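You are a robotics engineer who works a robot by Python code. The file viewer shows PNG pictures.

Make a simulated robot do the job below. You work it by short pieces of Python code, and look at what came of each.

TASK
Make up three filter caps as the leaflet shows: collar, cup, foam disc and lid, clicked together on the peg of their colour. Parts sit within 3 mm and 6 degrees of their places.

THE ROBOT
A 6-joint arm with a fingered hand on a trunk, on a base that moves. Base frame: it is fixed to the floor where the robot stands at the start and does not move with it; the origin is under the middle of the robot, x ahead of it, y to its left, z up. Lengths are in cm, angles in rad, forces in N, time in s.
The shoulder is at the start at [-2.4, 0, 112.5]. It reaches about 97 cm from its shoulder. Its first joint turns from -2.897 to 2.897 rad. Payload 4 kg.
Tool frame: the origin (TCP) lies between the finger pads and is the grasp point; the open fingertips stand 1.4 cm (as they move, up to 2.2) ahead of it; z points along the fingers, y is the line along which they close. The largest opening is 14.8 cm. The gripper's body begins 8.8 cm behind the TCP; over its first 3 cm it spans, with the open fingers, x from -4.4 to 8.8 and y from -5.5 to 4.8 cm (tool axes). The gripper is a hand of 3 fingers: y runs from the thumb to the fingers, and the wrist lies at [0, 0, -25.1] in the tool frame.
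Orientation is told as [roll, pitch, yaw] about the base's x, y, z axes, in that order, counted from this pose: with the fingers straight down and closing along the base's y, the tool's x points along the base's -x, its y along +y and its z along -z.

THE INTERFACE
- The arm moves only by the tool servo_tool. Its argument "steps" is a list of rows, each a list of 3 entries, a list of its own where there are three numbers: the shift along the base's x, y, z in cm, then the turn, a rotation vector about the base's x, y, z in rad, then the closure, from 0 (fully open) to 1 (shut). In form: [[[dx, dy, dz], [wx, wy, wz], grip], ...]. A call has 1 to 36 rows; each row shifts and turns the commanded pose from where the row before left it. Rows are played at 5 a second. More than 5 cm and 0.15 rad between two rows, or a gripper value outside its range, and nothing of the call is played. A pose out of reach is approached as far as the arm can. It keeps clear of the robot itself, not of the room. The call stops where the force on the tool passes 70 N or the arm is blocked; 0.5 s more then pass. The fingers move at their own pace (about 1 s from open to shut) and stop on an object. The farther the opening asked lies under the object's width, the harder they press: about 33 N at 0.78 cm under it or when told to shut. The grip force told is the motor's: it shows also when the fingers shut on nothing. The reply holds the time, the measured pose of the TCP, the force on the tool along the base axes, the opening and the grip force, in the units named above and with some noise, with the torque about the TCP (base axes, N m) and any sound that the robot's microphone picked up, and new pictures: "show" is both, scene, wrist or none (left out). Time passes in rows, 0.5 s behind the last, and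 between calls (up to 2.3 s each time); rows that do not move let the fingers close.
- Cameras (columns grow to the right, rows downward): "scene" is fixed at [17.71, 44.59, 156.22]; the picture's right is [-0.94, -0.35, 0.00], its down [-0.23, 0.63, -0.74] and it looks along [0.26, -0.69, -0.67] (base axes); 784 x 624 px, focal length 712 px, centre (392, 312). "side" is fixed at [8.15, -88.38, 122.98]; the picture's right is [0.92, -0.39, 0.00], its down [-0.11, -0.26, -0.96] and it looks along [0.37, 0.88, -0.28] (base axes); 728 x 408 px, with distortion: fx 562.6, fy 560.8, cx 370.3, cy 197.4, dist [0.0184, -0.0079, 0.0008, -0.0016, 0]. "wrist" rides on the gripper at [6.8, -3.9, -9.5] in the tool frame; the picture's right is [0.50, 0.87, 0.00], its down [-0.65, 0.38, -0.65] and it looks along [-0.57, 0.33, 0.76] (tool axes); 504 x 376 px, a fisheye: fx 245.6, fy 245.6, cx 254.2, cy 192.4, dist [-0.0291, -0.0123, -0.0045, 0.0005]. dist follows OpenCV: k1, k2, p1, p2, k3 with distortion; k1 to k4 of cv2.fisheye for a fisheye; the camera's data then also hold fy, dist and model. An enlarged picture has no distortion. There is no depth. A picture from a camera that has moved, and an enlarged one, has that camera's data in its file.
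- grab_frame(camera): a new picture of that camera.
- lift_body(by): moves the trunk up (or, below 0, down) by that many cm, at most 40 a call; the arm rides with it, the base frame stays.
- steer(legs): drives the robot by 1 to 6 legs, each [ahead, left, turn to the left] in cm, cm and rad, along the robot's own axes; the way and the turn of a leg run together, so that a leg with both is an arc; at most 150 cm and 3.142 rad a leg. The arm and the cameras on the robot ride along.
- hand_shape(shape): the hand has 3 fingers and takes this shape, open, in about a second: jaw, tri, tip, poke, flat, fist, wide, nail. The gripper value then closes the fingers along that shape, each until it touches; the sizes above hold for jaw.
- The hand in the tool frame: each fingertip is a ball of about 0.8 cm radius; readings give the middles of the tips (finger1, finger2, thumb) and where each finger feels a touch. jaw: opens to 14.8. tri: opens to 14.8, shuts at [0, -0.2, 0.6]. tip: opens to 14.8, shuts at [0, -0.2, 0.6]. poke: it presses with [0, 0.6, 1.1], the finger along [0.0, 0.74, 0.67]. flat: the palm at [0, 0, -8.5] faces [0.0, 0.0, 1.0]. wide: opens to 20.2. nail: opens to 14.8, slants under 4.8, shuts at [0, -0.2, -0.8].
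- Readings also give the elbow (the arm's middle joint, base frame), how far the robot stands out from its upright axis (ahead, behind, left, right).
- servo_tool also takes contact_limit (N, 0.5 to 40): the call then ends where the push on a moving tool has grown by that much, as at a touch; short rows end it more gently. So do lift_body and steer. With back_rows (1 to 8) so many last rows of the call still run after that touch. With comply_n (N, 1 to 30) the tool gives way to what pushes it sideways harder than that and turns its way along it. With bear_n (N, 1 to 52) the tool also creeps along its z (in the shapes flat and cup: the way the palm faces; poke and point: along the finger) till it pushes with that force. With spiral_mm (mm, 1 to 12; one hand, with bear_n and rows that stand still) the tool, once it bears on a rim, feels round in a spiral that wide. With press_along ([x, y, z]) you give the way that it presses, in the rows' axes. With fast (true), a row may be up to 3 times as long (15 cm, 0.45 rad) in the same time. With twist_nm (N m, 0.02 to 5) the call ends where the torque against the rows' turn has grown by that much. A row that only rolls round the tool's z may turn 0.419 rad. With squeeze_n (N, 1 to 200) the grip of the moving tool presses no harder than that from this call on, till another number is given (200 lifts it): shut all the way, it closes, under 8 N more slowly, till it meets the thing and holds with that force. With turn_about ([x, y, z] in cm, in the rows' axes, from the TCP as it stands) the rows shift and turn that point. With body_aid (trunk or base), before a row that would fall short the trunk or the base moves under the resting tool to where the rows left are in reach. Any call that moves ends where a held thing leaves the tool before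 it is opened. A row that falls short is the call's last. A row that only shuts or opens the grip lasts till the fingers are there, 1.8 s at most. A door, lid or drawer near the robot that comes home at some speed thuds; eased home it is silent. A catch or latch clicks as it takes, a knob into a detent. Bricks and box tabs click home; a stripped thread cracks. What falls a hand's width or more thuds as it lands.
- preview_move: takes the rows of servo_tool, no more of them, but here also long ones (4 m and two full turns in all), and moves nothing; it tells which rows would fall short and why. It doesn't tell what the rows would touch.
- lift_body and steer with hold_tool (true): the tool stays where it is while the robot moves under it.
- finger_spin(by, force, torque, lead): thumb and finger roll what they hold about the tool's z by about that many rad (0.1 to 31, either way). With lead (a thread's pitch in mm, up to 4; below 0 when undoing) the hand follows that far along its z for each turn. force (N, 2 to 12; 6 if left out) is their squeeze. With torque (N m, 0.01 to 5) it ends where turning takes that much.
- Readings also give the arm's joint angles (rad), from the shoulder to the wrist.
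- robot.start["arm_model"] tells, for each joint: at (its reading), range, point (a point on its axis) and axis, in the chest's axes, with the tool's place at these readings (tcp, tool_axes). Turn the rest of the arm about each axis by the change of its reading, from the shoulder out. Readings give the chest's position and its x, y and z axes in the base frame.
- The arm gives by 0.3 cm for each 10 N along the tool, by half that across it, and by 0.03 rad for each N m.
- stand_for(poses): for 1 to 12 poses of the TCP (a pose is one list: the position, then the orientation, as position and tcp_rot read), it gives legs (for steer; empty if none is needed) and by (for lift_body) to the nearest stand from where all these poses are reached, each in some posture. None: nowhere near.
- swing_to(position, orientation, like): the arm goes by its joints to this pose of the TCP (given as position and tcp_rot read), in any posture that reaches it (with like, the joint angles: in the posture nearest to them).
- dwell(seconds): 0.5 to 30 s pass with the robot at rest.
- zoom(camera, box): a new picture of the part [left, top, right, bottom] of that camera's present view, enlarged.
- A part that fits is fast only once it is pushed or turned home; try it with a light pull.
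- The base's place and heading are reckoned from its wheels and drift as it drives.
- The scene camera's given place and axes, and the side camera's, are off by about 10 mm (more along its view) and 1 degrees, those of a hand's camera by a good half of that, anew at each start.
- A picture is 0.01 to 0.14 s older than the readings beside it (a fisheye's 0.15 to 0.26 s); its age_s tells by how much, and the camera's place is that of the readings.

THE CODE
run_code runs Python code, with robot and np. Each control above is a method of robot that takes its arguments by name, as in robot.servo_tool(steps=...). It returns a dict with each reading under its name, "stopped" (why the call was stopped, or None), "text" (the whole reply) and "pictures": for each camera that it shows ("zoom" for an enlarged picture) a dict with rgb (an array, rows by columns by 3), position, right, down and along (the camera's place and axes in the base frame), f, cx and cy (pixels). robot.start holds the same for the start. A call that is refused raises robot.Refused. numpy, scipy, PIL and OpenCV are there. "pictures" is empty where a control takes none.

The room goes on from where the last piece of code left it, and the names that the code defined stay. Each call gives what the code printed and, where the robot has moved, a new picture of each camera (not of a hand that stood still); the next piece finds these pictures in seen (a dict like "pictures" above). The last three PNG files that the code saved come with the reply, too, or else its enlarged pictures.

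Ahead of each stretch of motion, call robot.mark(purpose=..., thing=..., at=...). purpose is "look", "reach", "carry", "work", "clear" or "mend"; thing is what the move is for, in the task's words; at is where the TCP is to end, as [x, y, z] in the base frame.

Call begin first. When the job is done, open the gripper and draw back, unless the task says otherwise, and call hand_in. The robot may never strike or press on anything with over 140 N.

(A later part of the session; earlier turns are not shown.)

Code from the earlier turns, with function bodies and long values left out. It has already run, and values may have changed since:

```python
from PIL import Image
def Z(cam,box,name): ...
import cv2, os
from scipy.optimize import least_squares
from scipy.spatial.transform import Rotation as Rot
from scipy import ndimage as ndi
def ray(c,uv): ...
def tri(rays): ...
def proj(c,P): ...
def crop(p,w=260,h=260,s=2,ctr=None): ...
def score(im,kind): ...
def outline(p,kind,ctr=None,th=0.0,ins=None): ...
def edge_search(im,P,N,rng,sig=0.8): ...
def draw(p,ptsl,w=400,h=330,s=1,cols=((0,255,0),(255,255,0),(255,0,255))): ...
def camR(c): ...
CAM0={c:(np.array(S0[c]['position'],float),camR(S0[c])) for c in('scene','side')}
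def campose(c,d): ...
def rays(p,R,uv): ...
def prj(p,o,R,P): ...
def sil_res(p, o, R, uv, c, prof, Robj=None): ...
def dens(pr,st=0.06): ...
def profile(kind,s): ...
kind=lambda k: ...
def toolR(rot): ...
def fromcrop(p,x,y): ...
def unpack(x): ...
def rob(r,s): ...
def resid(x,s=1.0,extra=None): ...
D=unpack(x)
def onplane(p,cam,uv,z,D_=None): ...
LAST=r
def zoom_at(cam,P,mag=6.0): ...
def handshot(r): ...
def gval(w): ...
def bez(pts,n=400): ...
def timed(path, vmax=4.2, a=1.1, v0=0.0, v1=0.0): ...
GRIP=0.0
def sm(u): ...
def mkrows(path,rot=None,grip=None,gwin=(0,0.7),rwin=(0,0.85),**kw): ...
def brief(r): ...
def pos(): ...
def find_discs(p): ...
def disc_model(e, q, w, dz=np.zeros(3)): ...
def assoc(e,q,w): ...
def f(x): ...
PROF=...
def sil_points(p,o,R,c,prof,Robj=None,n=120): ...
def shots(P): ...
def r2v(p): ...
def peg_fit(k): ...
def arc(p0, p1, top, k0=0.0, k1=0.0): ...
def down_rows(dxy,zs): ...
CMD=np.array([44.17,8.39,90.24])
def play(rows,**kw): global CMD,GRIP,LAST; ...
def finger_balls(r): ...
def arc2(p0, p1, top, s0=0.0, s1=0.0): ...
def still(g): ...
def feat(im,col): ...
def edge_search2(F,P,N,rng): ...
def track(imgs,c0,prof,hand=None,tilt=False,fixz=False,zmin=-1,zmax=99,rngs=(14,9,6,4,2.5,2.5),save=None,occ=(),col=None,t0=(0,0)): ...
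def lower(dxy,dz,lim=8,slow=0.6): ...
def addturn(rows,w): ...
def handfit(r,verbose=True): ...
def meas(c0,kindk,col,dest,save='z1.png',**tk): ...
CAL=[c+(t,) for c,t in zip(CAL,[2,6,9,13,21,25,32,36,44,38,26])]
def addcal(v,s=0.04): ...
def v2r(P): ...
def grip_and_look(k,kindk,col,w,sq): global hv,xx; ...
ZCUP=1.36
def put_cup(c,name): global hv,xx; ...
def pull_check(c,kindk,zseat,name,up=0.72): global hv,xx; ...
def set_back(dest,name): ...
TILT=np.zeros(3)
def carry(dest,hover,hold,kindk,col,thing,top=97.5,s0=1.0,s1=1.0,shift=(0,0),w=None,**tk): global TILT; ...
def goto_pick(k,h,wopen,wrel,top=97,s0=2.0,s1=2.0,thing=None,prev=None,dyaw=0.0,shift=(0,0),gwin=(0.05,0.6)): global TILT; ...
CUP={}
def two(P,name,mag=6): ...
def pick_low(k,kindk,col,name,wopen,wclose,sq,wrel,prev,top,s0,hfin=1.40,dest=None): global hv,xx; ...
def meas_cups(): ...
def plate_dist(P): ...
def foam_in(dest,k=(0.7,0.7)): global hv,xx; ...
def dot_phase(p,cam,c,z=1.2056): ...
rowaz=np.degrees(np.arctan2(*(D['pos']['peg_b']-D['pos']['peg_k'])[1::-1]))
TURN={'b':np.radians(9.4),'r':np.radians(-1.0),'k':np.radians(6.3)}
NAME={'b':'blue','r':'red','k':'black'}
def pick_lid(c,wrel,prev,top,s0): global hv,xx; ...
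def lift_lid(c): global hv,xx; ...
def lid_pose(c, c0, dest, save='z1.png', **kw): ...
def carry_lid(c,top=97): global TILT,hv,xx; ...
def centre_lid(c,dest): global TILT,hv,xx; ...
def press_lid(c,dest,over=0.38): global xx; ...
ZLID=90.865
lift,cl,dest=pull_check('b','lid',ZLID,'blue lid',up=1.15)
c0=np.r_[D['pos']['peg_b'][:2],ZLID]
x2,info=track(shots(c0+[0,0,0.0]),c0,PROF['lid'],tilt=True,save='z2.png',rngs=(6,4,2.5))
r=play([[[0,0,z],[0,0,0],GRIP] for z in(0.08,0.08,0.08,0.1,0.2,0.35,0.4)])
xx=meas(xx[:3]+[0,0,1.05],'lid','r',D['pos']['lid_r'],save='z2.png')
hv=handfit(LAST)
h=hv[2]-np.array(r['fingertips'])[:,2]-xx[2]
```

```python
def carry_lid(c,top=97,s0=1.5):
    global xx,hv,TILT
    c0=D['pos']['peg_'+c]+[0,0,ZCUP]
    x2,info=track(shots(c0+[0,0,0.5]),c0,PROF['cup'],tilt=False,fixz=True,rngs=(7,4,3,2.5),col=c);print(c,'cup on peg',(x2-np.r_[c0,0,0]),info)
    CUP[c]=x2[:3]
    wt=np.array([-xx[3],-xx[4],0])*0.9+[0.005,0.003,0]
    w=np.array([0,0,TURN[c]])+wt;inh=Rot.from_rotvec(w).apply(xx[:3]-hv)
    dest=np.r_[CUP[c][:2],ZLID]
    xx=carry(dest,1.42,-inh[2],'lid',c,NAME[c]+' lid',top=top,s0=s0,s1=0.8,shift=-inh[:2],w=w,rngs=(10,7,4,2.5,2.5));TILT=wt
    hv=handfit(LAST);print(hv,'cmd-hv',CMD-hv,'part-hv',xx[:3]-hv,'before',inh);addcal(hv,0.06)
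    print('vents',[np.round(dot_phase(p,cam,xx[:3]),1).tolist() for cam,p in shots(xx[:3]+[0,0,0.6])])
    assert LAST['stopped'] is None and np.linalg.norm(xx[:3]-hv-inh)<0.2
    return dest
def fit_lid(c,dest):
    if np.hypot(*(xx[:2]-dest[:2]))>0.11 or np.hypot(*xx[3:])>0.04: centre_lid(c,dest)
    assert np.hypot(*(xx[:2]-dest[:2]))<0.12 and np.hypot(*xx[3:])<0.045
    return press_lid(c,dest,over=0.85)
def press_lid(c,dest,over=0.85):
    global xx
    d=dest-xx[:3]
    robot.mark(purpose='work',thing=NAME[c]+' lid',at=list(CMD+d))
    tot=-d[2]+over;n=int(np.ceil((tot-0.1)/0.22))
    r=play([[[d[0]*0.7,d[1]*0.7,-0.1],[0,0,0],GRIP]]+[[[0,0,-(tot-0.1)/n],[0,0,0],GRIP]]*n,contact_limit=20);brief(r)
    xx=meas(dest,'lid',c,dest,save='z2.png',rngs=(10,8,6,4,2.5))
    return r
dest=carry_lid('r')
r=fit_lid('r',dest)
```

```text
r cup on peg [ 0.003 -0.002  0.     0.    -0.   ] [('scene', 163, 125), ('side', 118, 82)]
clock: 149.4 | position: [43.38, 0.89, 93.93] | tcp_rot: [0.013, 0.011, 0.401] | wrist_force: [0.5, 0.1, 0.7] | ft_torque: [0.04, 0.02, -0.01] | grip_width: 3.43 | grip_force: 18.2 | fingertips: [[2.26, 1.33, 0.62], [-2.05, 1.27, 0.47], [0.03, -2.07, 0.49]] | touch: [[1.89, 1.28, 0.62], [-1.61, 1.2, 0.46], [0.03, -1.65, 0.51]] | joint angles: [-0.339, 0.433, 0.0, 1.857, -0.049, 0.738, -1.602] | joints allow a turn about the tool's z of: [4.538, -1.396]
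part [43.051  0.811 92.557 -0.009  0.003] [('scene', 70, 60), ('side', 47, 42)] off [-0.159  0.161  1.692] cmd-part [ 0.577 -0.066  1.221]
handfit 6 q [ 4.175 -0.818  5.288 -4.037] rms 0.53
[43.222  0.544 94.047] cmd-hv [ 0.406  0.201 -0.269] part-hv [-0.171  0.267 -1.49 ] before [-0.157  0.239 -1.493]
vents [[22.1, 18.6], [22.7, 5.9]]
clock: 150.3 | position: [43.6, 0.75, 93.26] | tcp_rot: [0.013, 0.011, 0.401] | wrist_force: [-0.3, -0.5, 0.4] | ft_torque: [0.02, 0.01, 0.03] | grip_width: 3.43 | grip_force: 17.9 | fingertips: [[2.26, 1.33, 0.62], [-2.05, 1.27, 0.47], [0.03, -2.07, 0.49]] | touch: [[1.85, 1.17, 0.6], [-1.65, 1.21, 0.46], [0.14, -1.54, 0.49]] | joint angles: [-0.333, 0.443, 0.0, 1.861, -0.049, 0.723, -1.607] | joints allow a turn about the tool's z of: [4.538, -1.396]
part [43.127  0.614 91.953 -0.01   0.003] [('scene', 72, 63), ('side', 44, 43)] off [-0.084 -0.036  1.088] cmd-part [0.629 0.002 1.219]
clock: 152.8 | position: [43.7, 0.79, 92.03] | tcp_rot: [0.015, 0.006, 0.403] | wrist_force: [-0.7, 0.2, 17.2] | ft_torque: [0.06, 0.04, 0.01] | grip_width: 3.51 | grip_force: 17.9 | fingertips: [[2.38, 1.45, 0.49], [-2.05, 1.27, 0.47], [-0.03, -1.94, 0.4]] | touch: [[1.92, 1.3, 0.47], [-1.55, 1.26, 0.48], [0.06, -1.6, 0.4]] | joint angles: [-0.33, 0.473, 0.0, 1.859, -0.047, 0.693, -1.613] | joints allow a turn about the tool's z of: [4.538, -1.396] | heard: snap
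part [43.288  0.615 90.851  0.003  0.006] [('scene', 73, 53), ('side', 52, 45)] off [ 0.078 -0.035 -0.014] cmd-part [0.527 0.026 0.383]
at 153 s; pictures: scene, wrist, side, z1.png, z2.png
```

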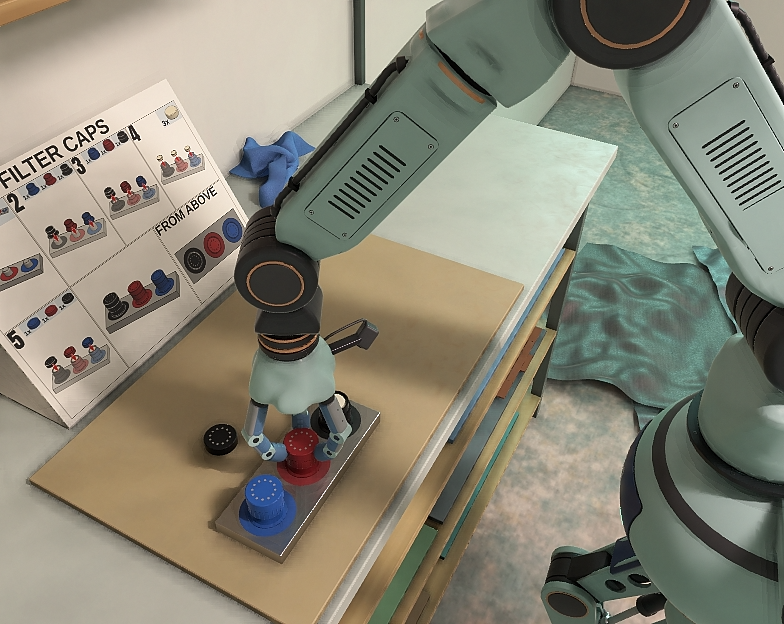

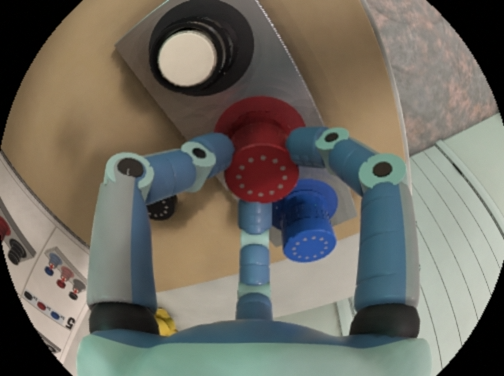

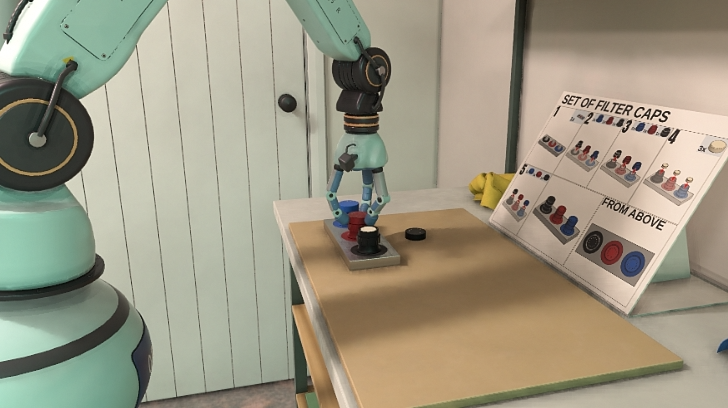

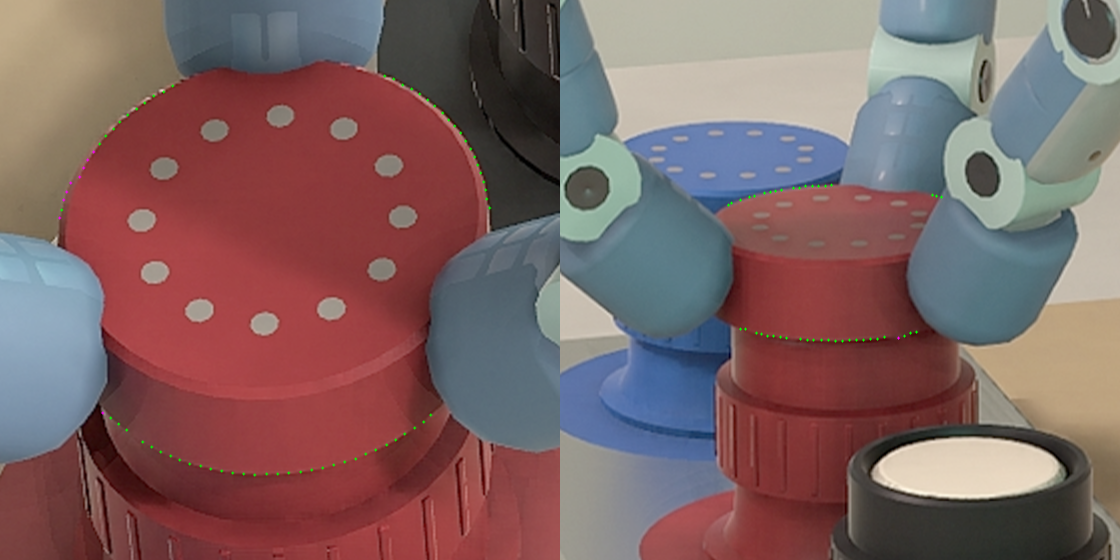

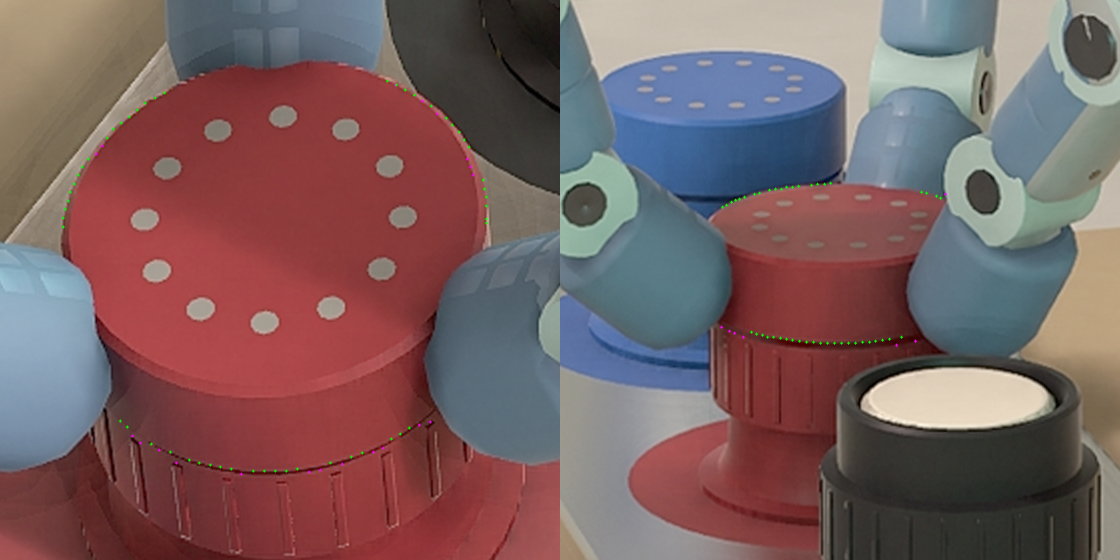

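```python
def clearance(path,w,yaw,tops,skip=0):
    m=9
    for P in path[skip::5]:
        P=P-(v2r(D['pos']['peg_r'])-D['pos']['peg_r']) if False else P-OFFP
        for ph in(30,150,270):
            er=np.array([np.cos(np.radians(ph)+yaw),np.sin(np.radians(ph)+yaw),0])
            for u in(0,0.5,1):
                Q=P+er*(w/2+0.8+1.5*u)+[0,0,-0.6+1.5*u]
                for c,zt in tops.items():
                    m=min(m,np.hypot(max(np.hypot(*(Q-D['pos']['peg_'+c])[:2])-1.97,0),max(Q[2]-zt,0))-(0.8 if u==0 else 1.0))
    return m
OFFP=v2r(D['pos']['peg_r'])-D['pos']['peg_r']
pth=arc2(np.r_[CMD[:2],92.1],v2r(D['pos']['lid_k'])+[0,0,1.65],96,2.0,4.5)
print('clearance',clearance(pth,5.2,0.36,{'b':92.1,'r':92.1,'k':91.8},skip=40))
lift,cl,dest=pull_check('r','lid',ZLID,'red lid',up=1.08)
assert lift>0.12 and cl>0.6*lift
set_back(dest,'red lid')
k='lid_k';c='k'
r=goto_pick(k,1.6,5.4,5.0,top=96,s0=2.0,s1=4.5,thing='black lid',prev='red lid',dyaw=-TURN[c])
assert r['stopped'] is None
hv=handfit(LAST);d=D['pos'][k]-hv;print(hv,'cmd-hv',CMD-hv,'part-hv',d);addcal(hv,0.07)
dz=float(np.clip(-d[2]-1.50,0.05,0.6))
r=play([[[d[0]*0.4,d[1]*0.4,-dz*0.55],[0,0,0],GRIP],[[d[0]*0.2,d[1]*0.2,-dz*0.45],[0,0,0],GRIP]]);brief(r)
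assert r['stopped'] is None
r=play([still(gval(2.8))],squeeze_n=18);brief(r)
xx=meas(D['pos'][k]+[0,0,0.05],'lid',c,D['pos'][k])
hv=handfit(LAST);print(hv,'cmd-hv',CMD-hv,'part-hv',xx[:3]-hv)
print('tip centre over lid bottom',hv[2]-np.array(r['fingertips'])[:,2]-xx[2])
```

```text
clearance 1.1000065931156127
clock: 153.7 | position: [43.72, 0.67, 92.38] | tcp_rot: [0.013, 0.01, 0.401] | wrist_force: [-0.6, -0.7, 0.6] | ft_torque: [0.03, 0.01, 0.0] | grip_width: 3.52 | grip_force: 17.7 | fingertips: [[2.31, 1.51, 0.41], [-2.05, 1.27, 0.47], [-0.03, -1.94, 0.4]] | touch: [[1.84, 1.26, 0.46], [-1.7, 1.21, 0.48], [0.15, -1.46, 0.45]] | joint angles: [-0.33, 0.463, 0.0, 1.859, -0.049, 0.705, -1.609] | joints allow a turn about the tool's z of: [4.538, -1.396]
part [43.283  0.605 91.057 -0.016  0.016] [('scene', 73, 57), ('side', 48, 44)] off [ 0.075 -0.047  0.192] cmd-part [0.532 0.036 1.257]
collar lifted 0.21774709687399252 part lifted 0.1922165123662154 [('scene', 68, 50), ('side', 40, 17)]
handfit 6 q [ 4.174 -0.998  5.341 -4.196] rms 0.6
[43.455  0.349 92.354] cmd-hv [ 0.36   0.293 -0.04 ] part-hv [-0.172  0.257 -1.297]
clock: 154.3 | position: [43.78, 0.69, 92.3] | tcp_rot: [0.013, 0.01, 0.401] | wrist_force: [0.1, -0.6, 1.3] | ft_torque: [0.0, -0.01, 0.0] | grip_width: 3.48 | grip_force: 17.9 | fingertips: [[2.31, 1.51, 0.41], [-2.05, 1.27, 0.47], [0.07, -2.12, 0.55]] | touch: [[1.8, 1.26, 0.53], [-1.73, 1.21, 0.58], [0.12, -1.63, 0.49]] | joint angles: [-0.332, 0.466, 0.0, 1.859, -0.051, 0.702, -1.607] | joints allow a turn about the tool's z of: [4.538, -1.396]
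clock: 158.2 | position: [54.75, 0.5, 88.08] | tcp_rot: [-0.005, -0.003, 0.289] | wrist_force: [-0.4, 0.6, 0.1] | ft_torque: [0.0, 0.03, 0.02] | grip_width: 5.21 | grip_force: 0.0 | fingertips: [[2.98, 1.81, 0.67], [-2.95, 1.78, 0.58], [0.01, -3.47, 0.69]] | joint angles: [-0.272, 0.747, 0.0, 1.438, -0.054, 0.827, -1.553] | joints allow a turn about the tool's z of: [4.538, -1.396]
cmd [54.82  0.6  87.92]
handfit 5 q [ 4.923 -0.95   5.812 -4.239] rms 0.36
[54.562  0.247 88.216] cmd-hv [ 0.256  0.351 -0.3  ] part-hv [-0.141  0.032 -1.9  ]
clock: 158.8 | position: [54.87, 0.66, 87.71] | tcp_rot: [-0.005, -0.005, 0.289] | wrist_force: [-0.2, 0.5, 1.3] | ft_torque: [0.03, 0.02, 0.0] | grip_width: 5.26 | grip_force: 0.0 | fingertips: [[2.98, 1.81, 0.67], [-2.95, 1.78, 0.58], [0.01, -3.47, 0.69]] | touch: [[3.06, 1.62, 1.47], -, -] | joint angles: [-0.272, 0.752, 0.0, 1.438, -0.054, 0.82, -1.553] | joints allow a turn about the tool's z of: [4.538, -1.396]
clock: 159.7 | position: [54.87, 0.63, 87.68] | tcp_rot: [-0.005, -0.005, 0.289] | wrist_force: [0.6, -0.2, -0.4] | mean force: [-0.31, 0.41, 1.37] | ft_torque: [0.03, 0.02, -0.01] | grip_width: 3.36 | grip_force: 18.2 | fingertips: [[2.35, 1.3, 0.44], [-2.24, 1.2, 0.62], [0.01, -2.24, 0.54]] | touch: [[1.89, 1.14, 0.57], [-1.69, 1.11, 0.7], [0.07, -1.67, 0.59]] | joint angles: [-0.272, 0.752, 0.0, 1.438, -0.054, 0.82, -1.553] | joints allow a turn about the tool's z of: [4.538, -1.396]
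part [54.43   0.452 86.343 -0.005  0.002] [('scene', 78, 60), ('side', 52, 48)] off [0.009 0.173 0.027] cmd-part [0.303 0.165 1.172]
handfit 5 q [ 4.177 -0.94   5.333 -4.141] rms 0.45
[54.537  0.244 87.786] cmd-hv [ 0.197  0.373 -0.271] part-hv [-0.107  0.208 -1.443]
tip centre over lid bottom [1.003 0.823 0.903]
at 160 s; pictures: scene, wrist, side, z3.png, z1.png
```

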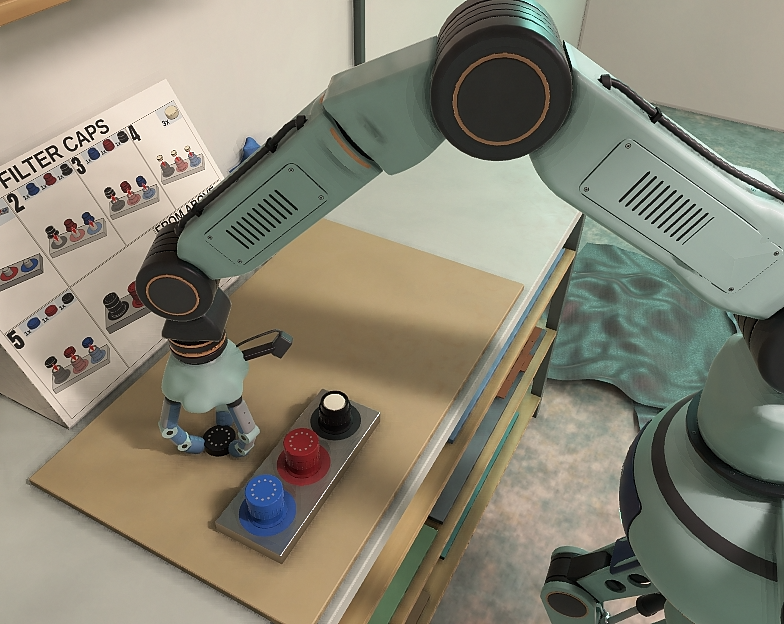

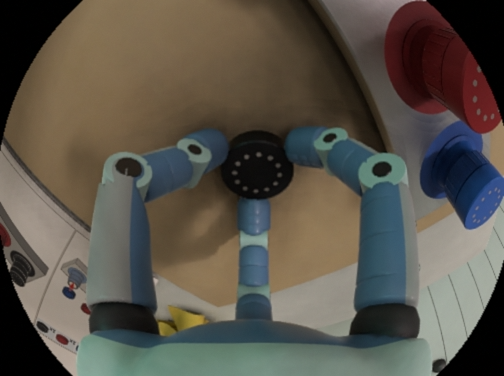

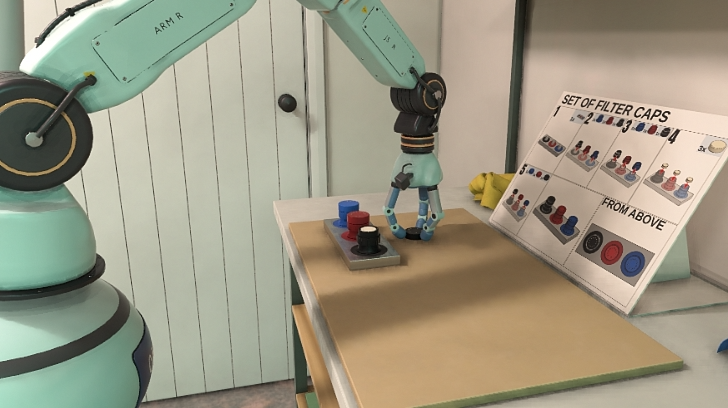

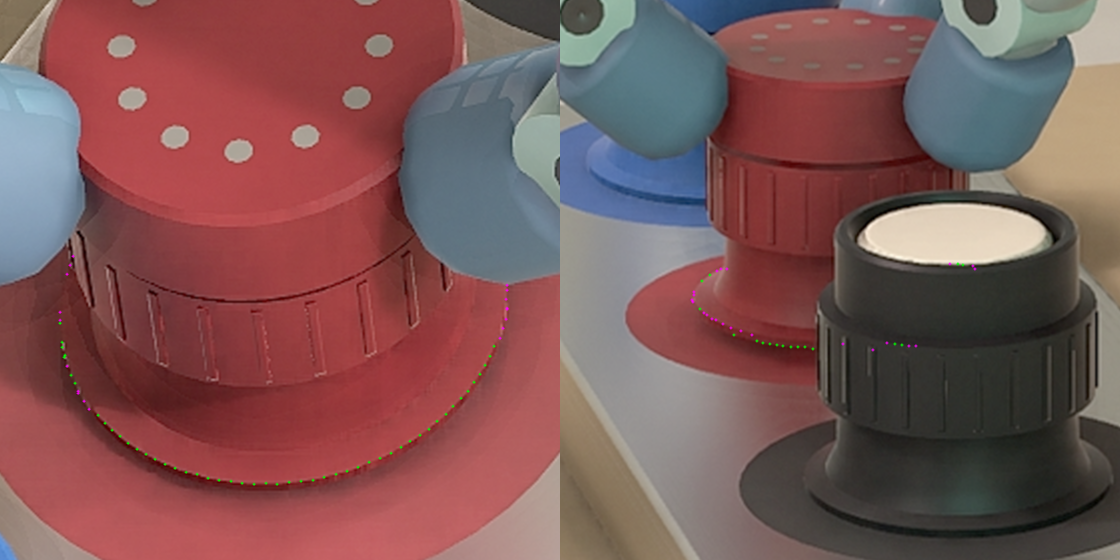

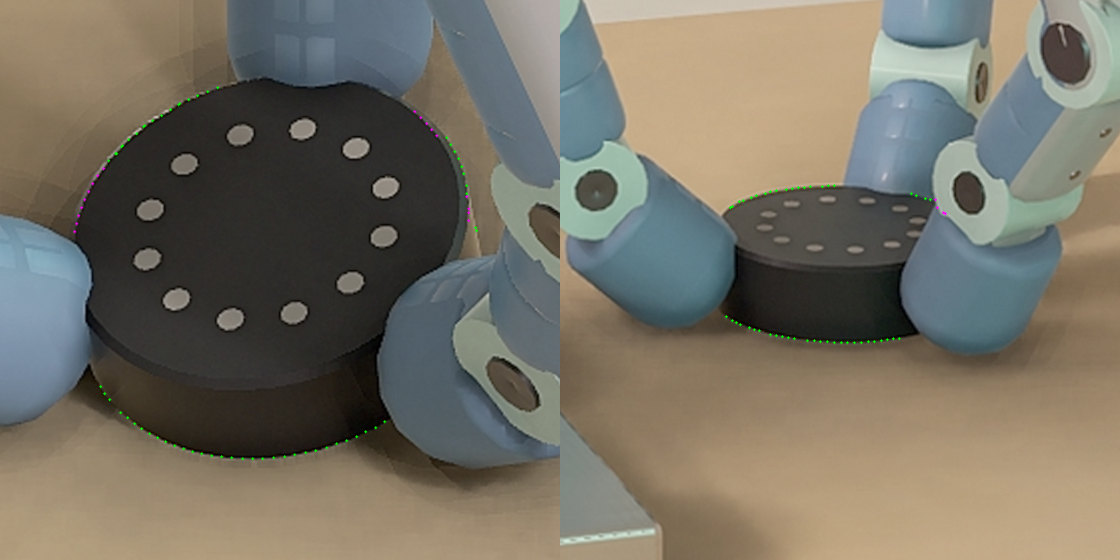

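```python
addcal(hv,0.06)
pth=arc2(CMD,v2r(np.r_[CUP['k'][:2],ZLID])+[0,0,1.42+1.44],96,5.5,0.8)
print('clearance',clearance(pth,3.6,0.34,{'b':92.1,'r':92.1}))
dest=carry_lid('k',top=96,s0=5.5)
r=fit_lid('k',dest)
```

```text
clearance 2.2036111172927697
k cup on peg [-0.026  0.086 -0.     0.    -0.   ] [('scene', 164, 127), ('side', 139, 93)]
clock: 162.5 | position: [42.45, -6.26, 93.91] | tcp_rot: [0.005, 0.004, 0.396] | wrist_force: [-0.6, 1.1, -0.2] | ft_torque: [-0.04, 0.0, -0.05] | grip_width: 3.39 | grip_force: 18.1 | fingertips: [[2.35, 1.3, 0.44], [-2.22, 1.28, 0.51], [0.0, -2.08, 0.49]] | touch: [[1.85, 1.15, 0.55], [-1.7, 1.15, 0.53], [0.09, -1.64, 0.44]] | joint angles: [-0.197, 0.372, 0.0, 1.965, -0.037, 0.679, -1.744] | joints allow a turn about the tool's z of: [4.712, -1.222]
part [42.215 -6.419 92.417 -0.082  0.016] [('scene', 64, 34), ('side', 38, 28)] off [-0.034 -0.06   1.552] cmd-part [0.366 0.158 1.309]
handfit 6 q [ 4.179 -1.     5.329 -4.207] rms 0.41
[42.326 -6.567 93.833] cmd-hv [ 0.255  0.307 -0.107] part-hv [-0.111  0.148 -1.416] before [-0.132  0.208 -1.441]
vents [[20.1, 20.0], [4.0, 2.7]]
clock: 163.4 | position: [42.48, -6.24, 93.36] | tcp_rot: [0.07, -0.048, 0.394] | wrist_force: [1.4, -0.9, 0.1] | ft_torque: [0.01, -0.01, 0.01] | grip_width: 3.4 | grip_force: 17.9 | fingertips: [[2.29, 1.41, 0.61], [-2.22, 1.28, 0.51], [0.0, -2.08, 0.49]] | touch: [[1.79, 1.3, 0.52], [-1.72, 1.29, 0.52], [0.09, -1.57, 0.51]] | joint angles: [-0.155, 0.365, 0.0, 2.0, 0.103, 0.62, -1.899] | joints allow a turn about the tool's z of: [4.887, -1.047]
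part [42.142 -6.174 92.062  0.065 -0.033] [('scene', 70, 69), ('side', 58, 28)] off [-0.106  0.185  1.197] cmd-part [ 0.445 -0.143  1.199]
Traceback (most recent call last):
  File "code65", line 6, in <module>
    r=fit_lid('k',dest)
  File "code63", line 17, in fit_lid
    assert np.hypot(*(xx[:2]-dest[:2]))<0.12 and np.hypot(*xx[3:])<0.045
           ^^^^^^^^^^^^^^^^^^^^^^^^^^^^^^^^^^^^^^^^^^^^^^^^^^^^^^^^^^^^^
AssertionError
at 163 s; pictures: scene, wrist, side, z1.png
```

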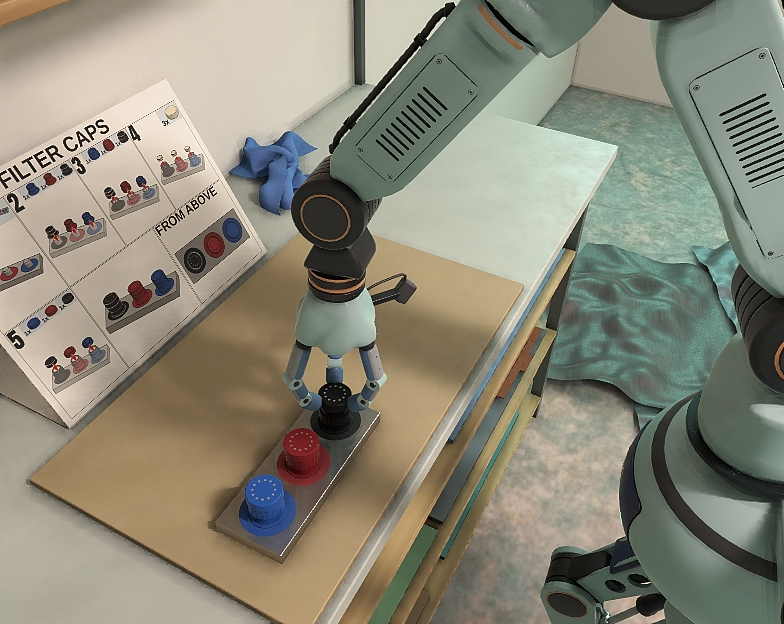

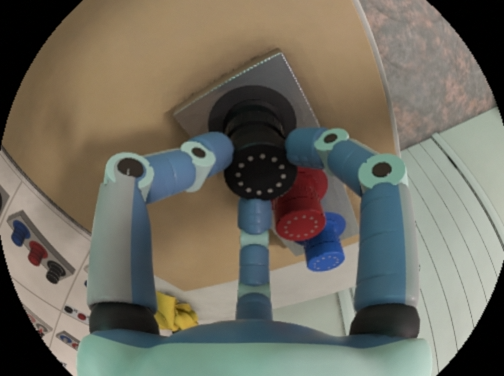

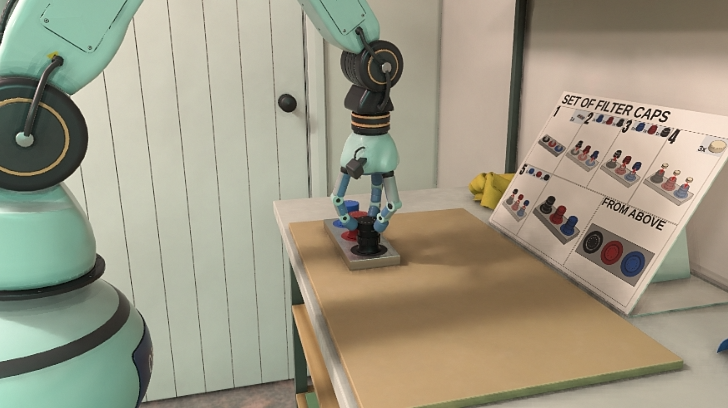

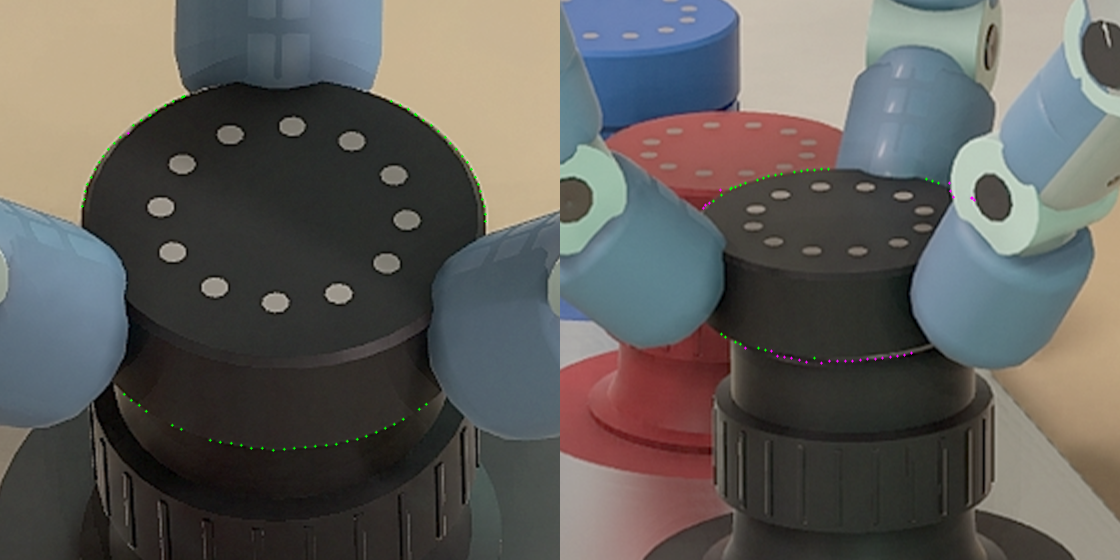

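```python
def vents_pose(x0,save=None):
    ims=shots(x0[:3]+[0,0,0.6]);obs=[]
    a0=np.radians(dot_phase(ims[0][1],'scene',x0[:3])[0])
    def model(y):
        a=y[5]+np.arange(12)*np.pi/6
        return y[:3]+Rot.from_rotvec([y[3],y[4],0]).apply(np.stack([y[6]*np.cos(a),y[6]*np.sin(a),np.full(12,1.2056)],1))
    y=np.r_[x0[:5],a0,1.2]
    blobs={}
    for cam,p in ims:
        g=cv2.GaussianBlur(p['rgb'].astype(np.float32).min(2),(0,0),0.6)
        th=cv2.morphologyEx(g,cv2.MORPH_TOPHAT,np.ones((21,21),np.uint8))
        n,lab,stt,cen=cv2.connectedComponentsWithStats((th>28).astype(np.uint8))
        blobs[cam]=np.array([ndi.center_of_mass(th*(lab==i))[::-1] for i in range(1,n) if 12<stt[i,4]<260 and stt[i,2]<22 and stt[i,3]<20])
    for gate in(9,5,2):
        obs=[]
        for cam,p in ims:
            uv=prj(p,*campose(cam,D[cam]),model(y))
            for i,u in enumerate(uv):
                dd=np.linalg.norm(blobs[cam]-u,axis=1)
                if dd.min()<gate: obs.append((cam,p,i,blobs[cam][dd.argmin()]))
        def f(y):
            M=model(y);return np.concatenate([prj(p,*campose(cam,D[cam]),M[i])[0]-u for cam,p,i,u in obs])
        s=least_squares(f,y,loss='soft_l1',f_scale=0.5);y=s.x
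    print('vents pose',y,'n',[sum(o[0]==c for o in obs) for c in CAM0],'rms',np.sqrt(np.mean(s.fun**2)).round(2),'turn',(np.degrees(y[5])-rowaz+15)%30-15)
    return y[:5]
xx=vents_pose(xx);print(xx[:3]-dest,TILT)
hv=handfit(LAST);print(xx[:3]-hv)
```

```text
vents pose [42.136 -6.17  92.079  0.06  -0.029  0.34   1.193] n [12, 12] rms 0.09 turn -3.02885060741864
[-0.112  0.189  1.214] [ 0.083 -0.013  0.   ]
handfit 6 q [ 4.172 -0.926  5.319 -4.137] rms 0.52
[-0.136  0.367 -1.36 ]
at 163 s; pictures: 680_zoom.png, 681_zoom.png, 682_zoom.png
```

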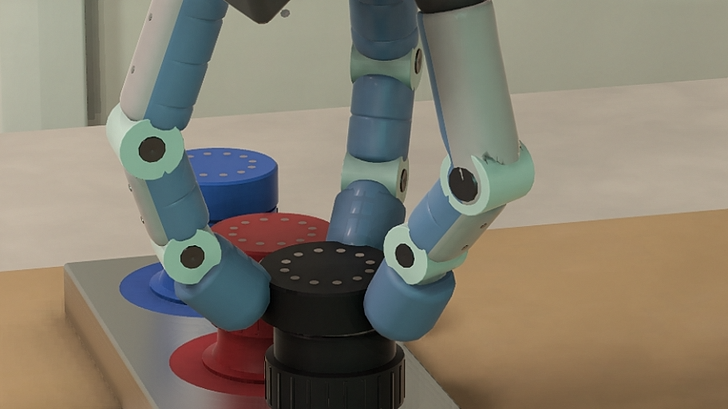

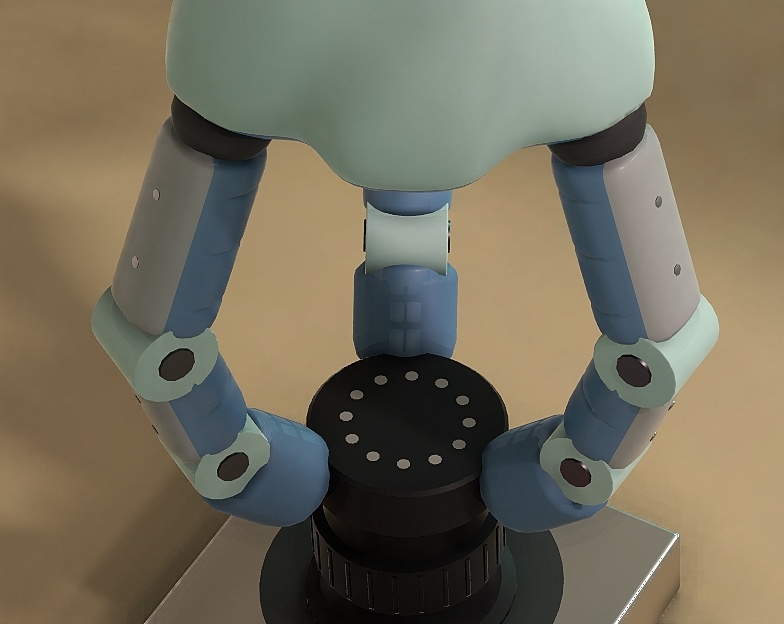

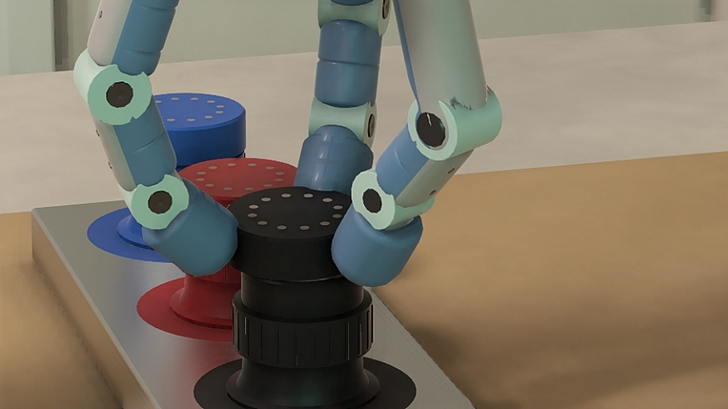

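```python
w=np.array([-xx[3],-xx[4],0.04]);inh=xx[:3]-hv;ds=np.cross(w,inh)
d=(dest-xx[:3])*0.85-ds;dz=0.1
robot.mark(purpose='mend',thing='black lid',at=list(CMD+[d[0],d[1],-dz]))
r=play([[[d[0]*0.6,d[1]*0.6,-dz*0.3],list(w*0.6),GRIP],[[d[0]*0.4,d[1]*0.4,-dz*0.7],list(w*0.4),GRIP]],contact_limit=4);brief(r);TILT=TILT+w
xx=vents_pose(np.r_[dest[:2],xx[2]-dz,0,0]);print(xx[:3]-dest)
assert np.hypot(*(xx[:2]-dest[:2]))<0.12 and np.hypot(*xx[3:])<0.035
r=press_lid('k',dest,over=0.8)
xx=vents_pose(xx);print(xx[:3]-dest)
```

```text
clock: 164.3 | position: [42.57, -6.28, 93.23] | tcp_rot: [0.024, 0.005, 0.433] | wrist_force: [-1.1, -0.3, 0.3] | ft_torque: [0.02, 0.0, 0.01] | grip_width: 3.38 | grip_force: 18.3 | fingertips: [[2.29, 1.41, 0.61], [-2.02, 1.37, 0.52], [0.0, -2.08, 0.49]] | touch: [[1.79, 1.16, 0.48], [-1.8, 1.36, 0.51], [0.1, -1.62, 0.52]] | joint angles: [-0.187, 0.387, 0.0, 1.96, -0.003, 0.674, -1.819] | joints allow a turn about the tool's z of: [4.712, -1.047]
vents pose [42.24  -6.275 91.967  0.004 -0.003  0.391  1.192] n [12, 12] rms 0.11 turn -0.14025365567012216
[-0.009  0.085  1.102]
clock: 166.6 | position: [42.65, -6.38, 91.87] | tcp_rot: [0.021, 0.001, 0.435] | wrist_force: [-1.0, 0.5, 14.5] | ft_torque: [0.06, 0.03, -0.03] | grip_width: 3.48 | grip_force: 17.8 | fingertips: [[2.33, 1.44, 0.53], [-2.07, 1.32, 0.54], [0.0, -2.08, 0.49]] | touch: [[1.9, 1.31, 0.55], [-1.63, 1.18, 0.52], [0.1, -1.61, 0.5]] | joint angles: [-0.183, 0.414, 0.0, 1.965, -0.007, 0.641, -1.82] | joints allow a turn about the tool's z of: [4.712, -1.047] | heard: snap
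part [42.225 -6.443 90.865  0.007  0.002] [('scene', 82, 65), ('side', 59, 42)] off [-0.024 -0.084 -0.   ] cmd-part [ 0.518 -0.007  0.394]
vents pose [42.225 -6.445 90.874  0.004  0.003  0.388  1.192] n [12, 12] rms 0.09 turn -0.272790677977639
[-0.024 -0.086  0.009]
at 167 s; pictures: scene, wrist, side, z2.png
```

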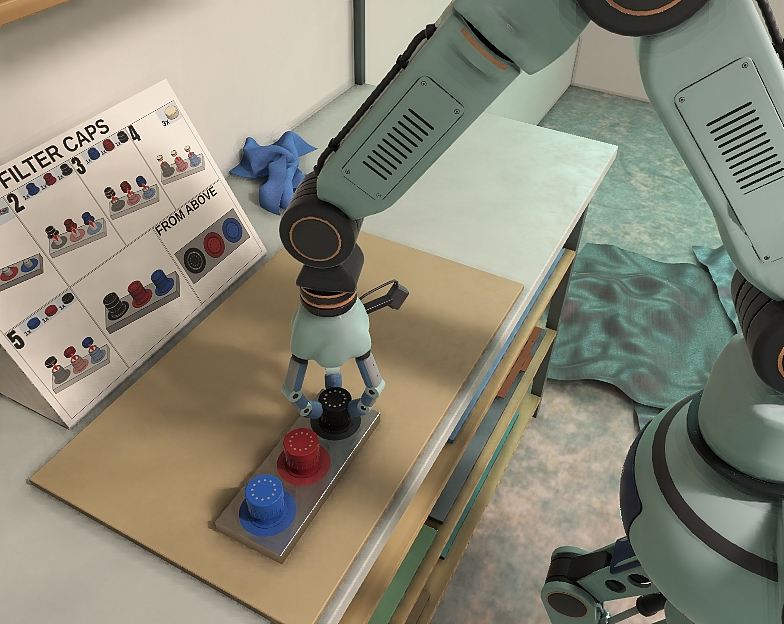

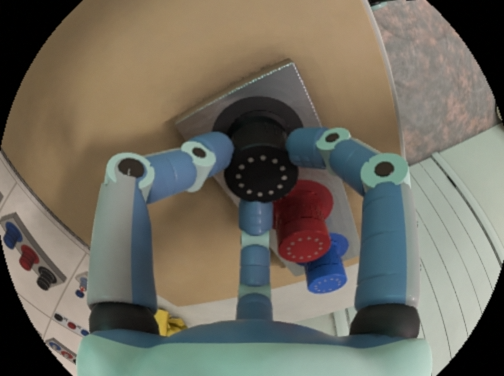

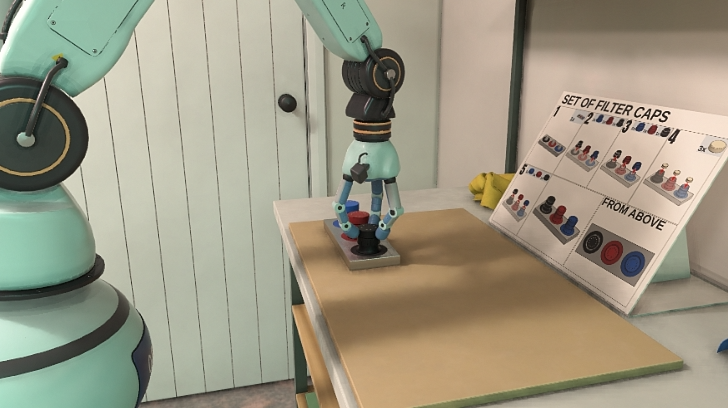

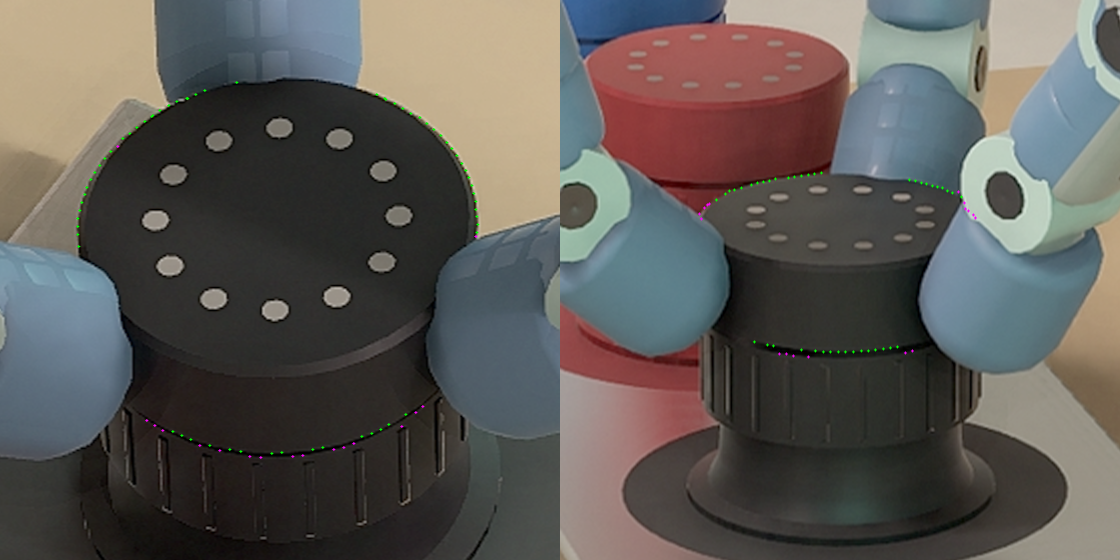

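```python
robot.mark(purpose='work',thing='black lid',at=list(CMD+[0,0,1.1]))
r=play([[[0,0,1.1/3],[0,0,0],GRIP]]*3);brief(r)
xx=vents_pose(np.r_[xx[:2],xx[2]+0.3,0,0]);lift=xx[2]-ZLID
c0=np.r_[xx[:2],D['zp']+lift]
x2,info=track(shots(c0+[0,0,0.8]),c0,PROF['col'],hand=LAST,tilt=False,save='z3.png',rngs=(10,6,4,2.5),zmax=0.5);cl=x2[2]-D['zp'];print('collar lifted',cl,'lid lifted',lift,info)
assert lift>0.12 and cl>0.6*lift
dest=np.r_[D['pos']['peg_k'][:2],ZLID]
set_back(dest,'black lid')
end=CMD+[-4,-12,15]
robot.mark(purpose='clear',thing='black lid',at=list(end))
r=play([still(gval(5.0))])
path=np.vstack([np.linspace(CMD,CMD+[0,0,2.5],20)[:-1],bez([CMD+[0,0,2.5],CMD+[0,0,9],end-[0,-4,2],end])])
rows=mkrows(path,grip=0.0,gwin=(0.2,0.9),a=0.9);addturn(rows,-TILT*[1,1,0])
print(robot.preview_move(steps=rows)['text'].split('\n')[0])
r=play(rows);brief(r)
for c in 'brk':
    c0=np.r_[D['pos']['peg_'+c][:2],ZLID]
    y=vents_pose(np.r_[c0,0,0]);print(c,'lid off peg axis / height',y[:3]-c0,'tilt deg',np.degrees(np.hypot(*y[3:])))
Image.fromarray(zoom_at('scene',D['pos']['peg_r']+[0,0,1.5],3.4)['rgb']).save('z1.png')
Image.fromarray(zoom_at('side',D['pos']['peg_r']+[0,0,1.2],5)['rgb']).save('z2.png')
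```

```text
clock: 167.6 | position: [42.61, -6.47, 92.64] | tcp_rot: [0.021, 0.003, 0.435] | wrist_force: [-0.1, 0.8, 0.5] | ft_torque: [0.0, 0.02, 0.0] | grip_width: 3.46 | grip_force: 17.9 | fingertips: [[2.33, 1.44, 0.53], [-2.07, 1.32, 0.54], [0.0, -2.08, 0.49]] | touch: [[1.82, 1.32, 0.51], [-1.57, 1.25, 0.47], [0.15, -1.64, 0.5]] | joint angles: [-0.182, 0.401, 0.0, 1.963, -0.005, 0.654, -1.822] | joints allow a turn about the tool's z of: [4.712, -1.047]
vents pose [42.206 -6.355 91.205  0.052 -0.069  0.196  1.178] n [2, 3] rms 0.35 turn -11.28511455291293
collar lifted 0.49734504508609234 lid lifted 0.34021740766272046 [('scene', 74, 54), ('side', 59, 38)]
clock: 168.3 | position: [42.77, -6.5, 92.16] | tcp_rot: [0.021, 0.003, 0.435] | wrist_force: [-0.2, -0.1, 0.1] | ft_torque: [0.0, 0.05, -0.01] | grip_width: 3.48 | grip_force: 17.8 | fingertips: [[2.33, 1.43, 0.54], [-2.09, 1.46, 0.52], [0.0, -2.08, 0.49]] | touch: [[1.81, 1.33, 0.44], [-1.62, 1.32, 0.51], [0.13, -1.59, 0.52]] | joint angles: [-0.182, 0.41, 0.0, 1.96, -0.005, 0.649, -1.822] | joints allow a turn about the tool's z of: [4.712, -1.047]
every row is in reach
clock: 172.2 | position: [38.63, -18.37, 107.0] | tcp_rot: [0.0, -0.001, 0.434] | wrist_force: [1.1, 0.4, 0.3] | ft_torque: [0.01, -0.05, 0.0] | grip_width: 14.82 | grip_force: 0.0 | fingertips: [[7.16, 4.08, 0.6], [-7.08, 4.05, 0.56], [0.05, -8.15, 0.6]] | joint angles: [0.089, 0.054, 0.0, 1.99, 0.016, 0.965, -2.103] | joints allow a turn about the tool's z of: [5.061, -0.873]
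vents pose [44.161  7.795 90.894  0.001  0.     0.371  1.193] n [12, 12] rms 0.07 turn -1.285876914480781
b lid off peg axis / height [0.024 0.044 0.029] tilt deg 0.040107697275111674
vents pose [43.245  0.679 90.893  0.     0.     0.36   1.194] n [12, 2] rms 0.06 turn -1.9129163475643693
r lid off peg axis / height [0.038 0.027 0.028] tilt deg 0.026020295330655356
vents pose [42.357 -6.469 90.894  0.     0.     0.381  1.193] n [12, 12] rms 0.1 turn -0.70381218229452
k lid off peg axis / height [ 0.082 -0.024  0.029] tilt deg 0.023646018243568687
at 172 s; pictures: scene, wrist, side, z3.png, z1.png, z2.png
```

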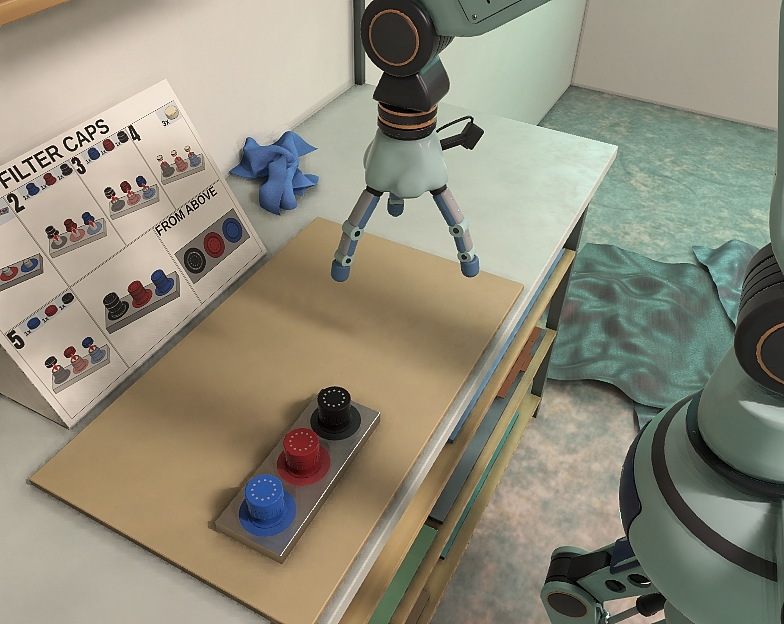

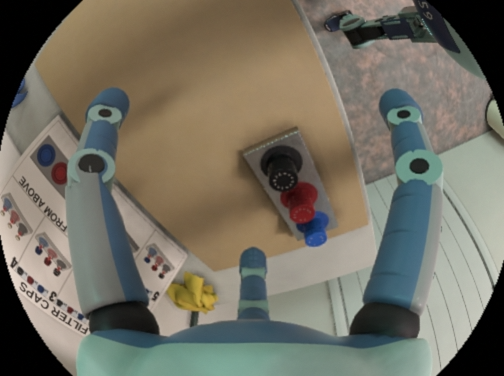

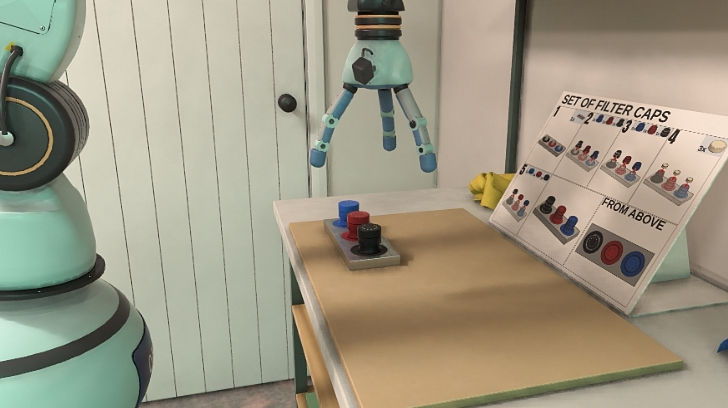

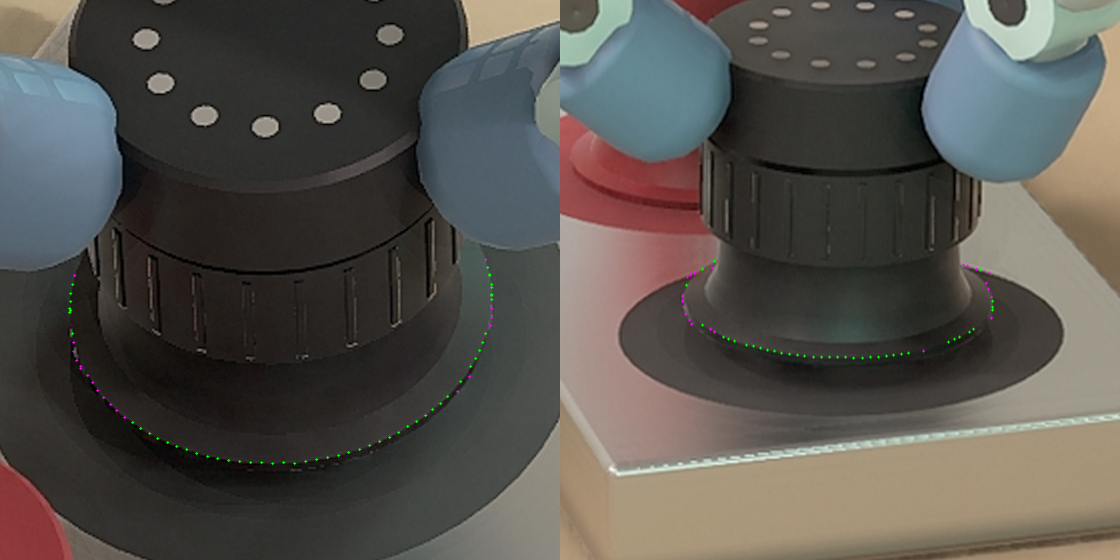

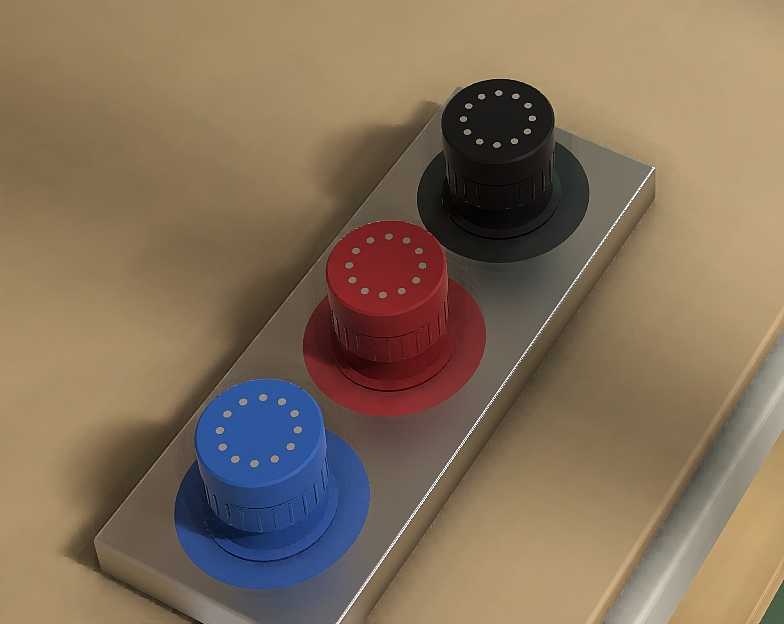

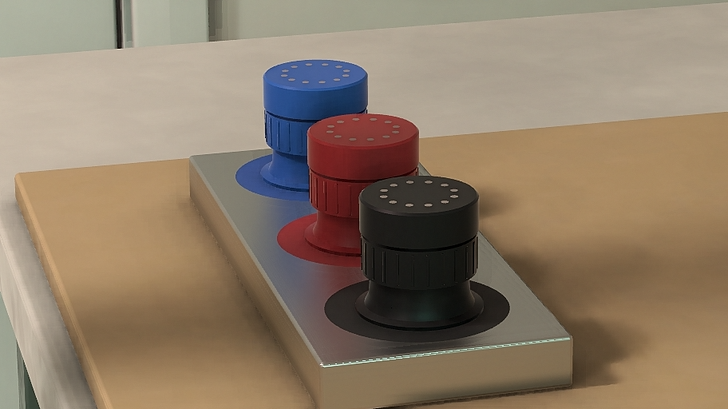

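Request:
hand_in()

```text
Handed in.
```

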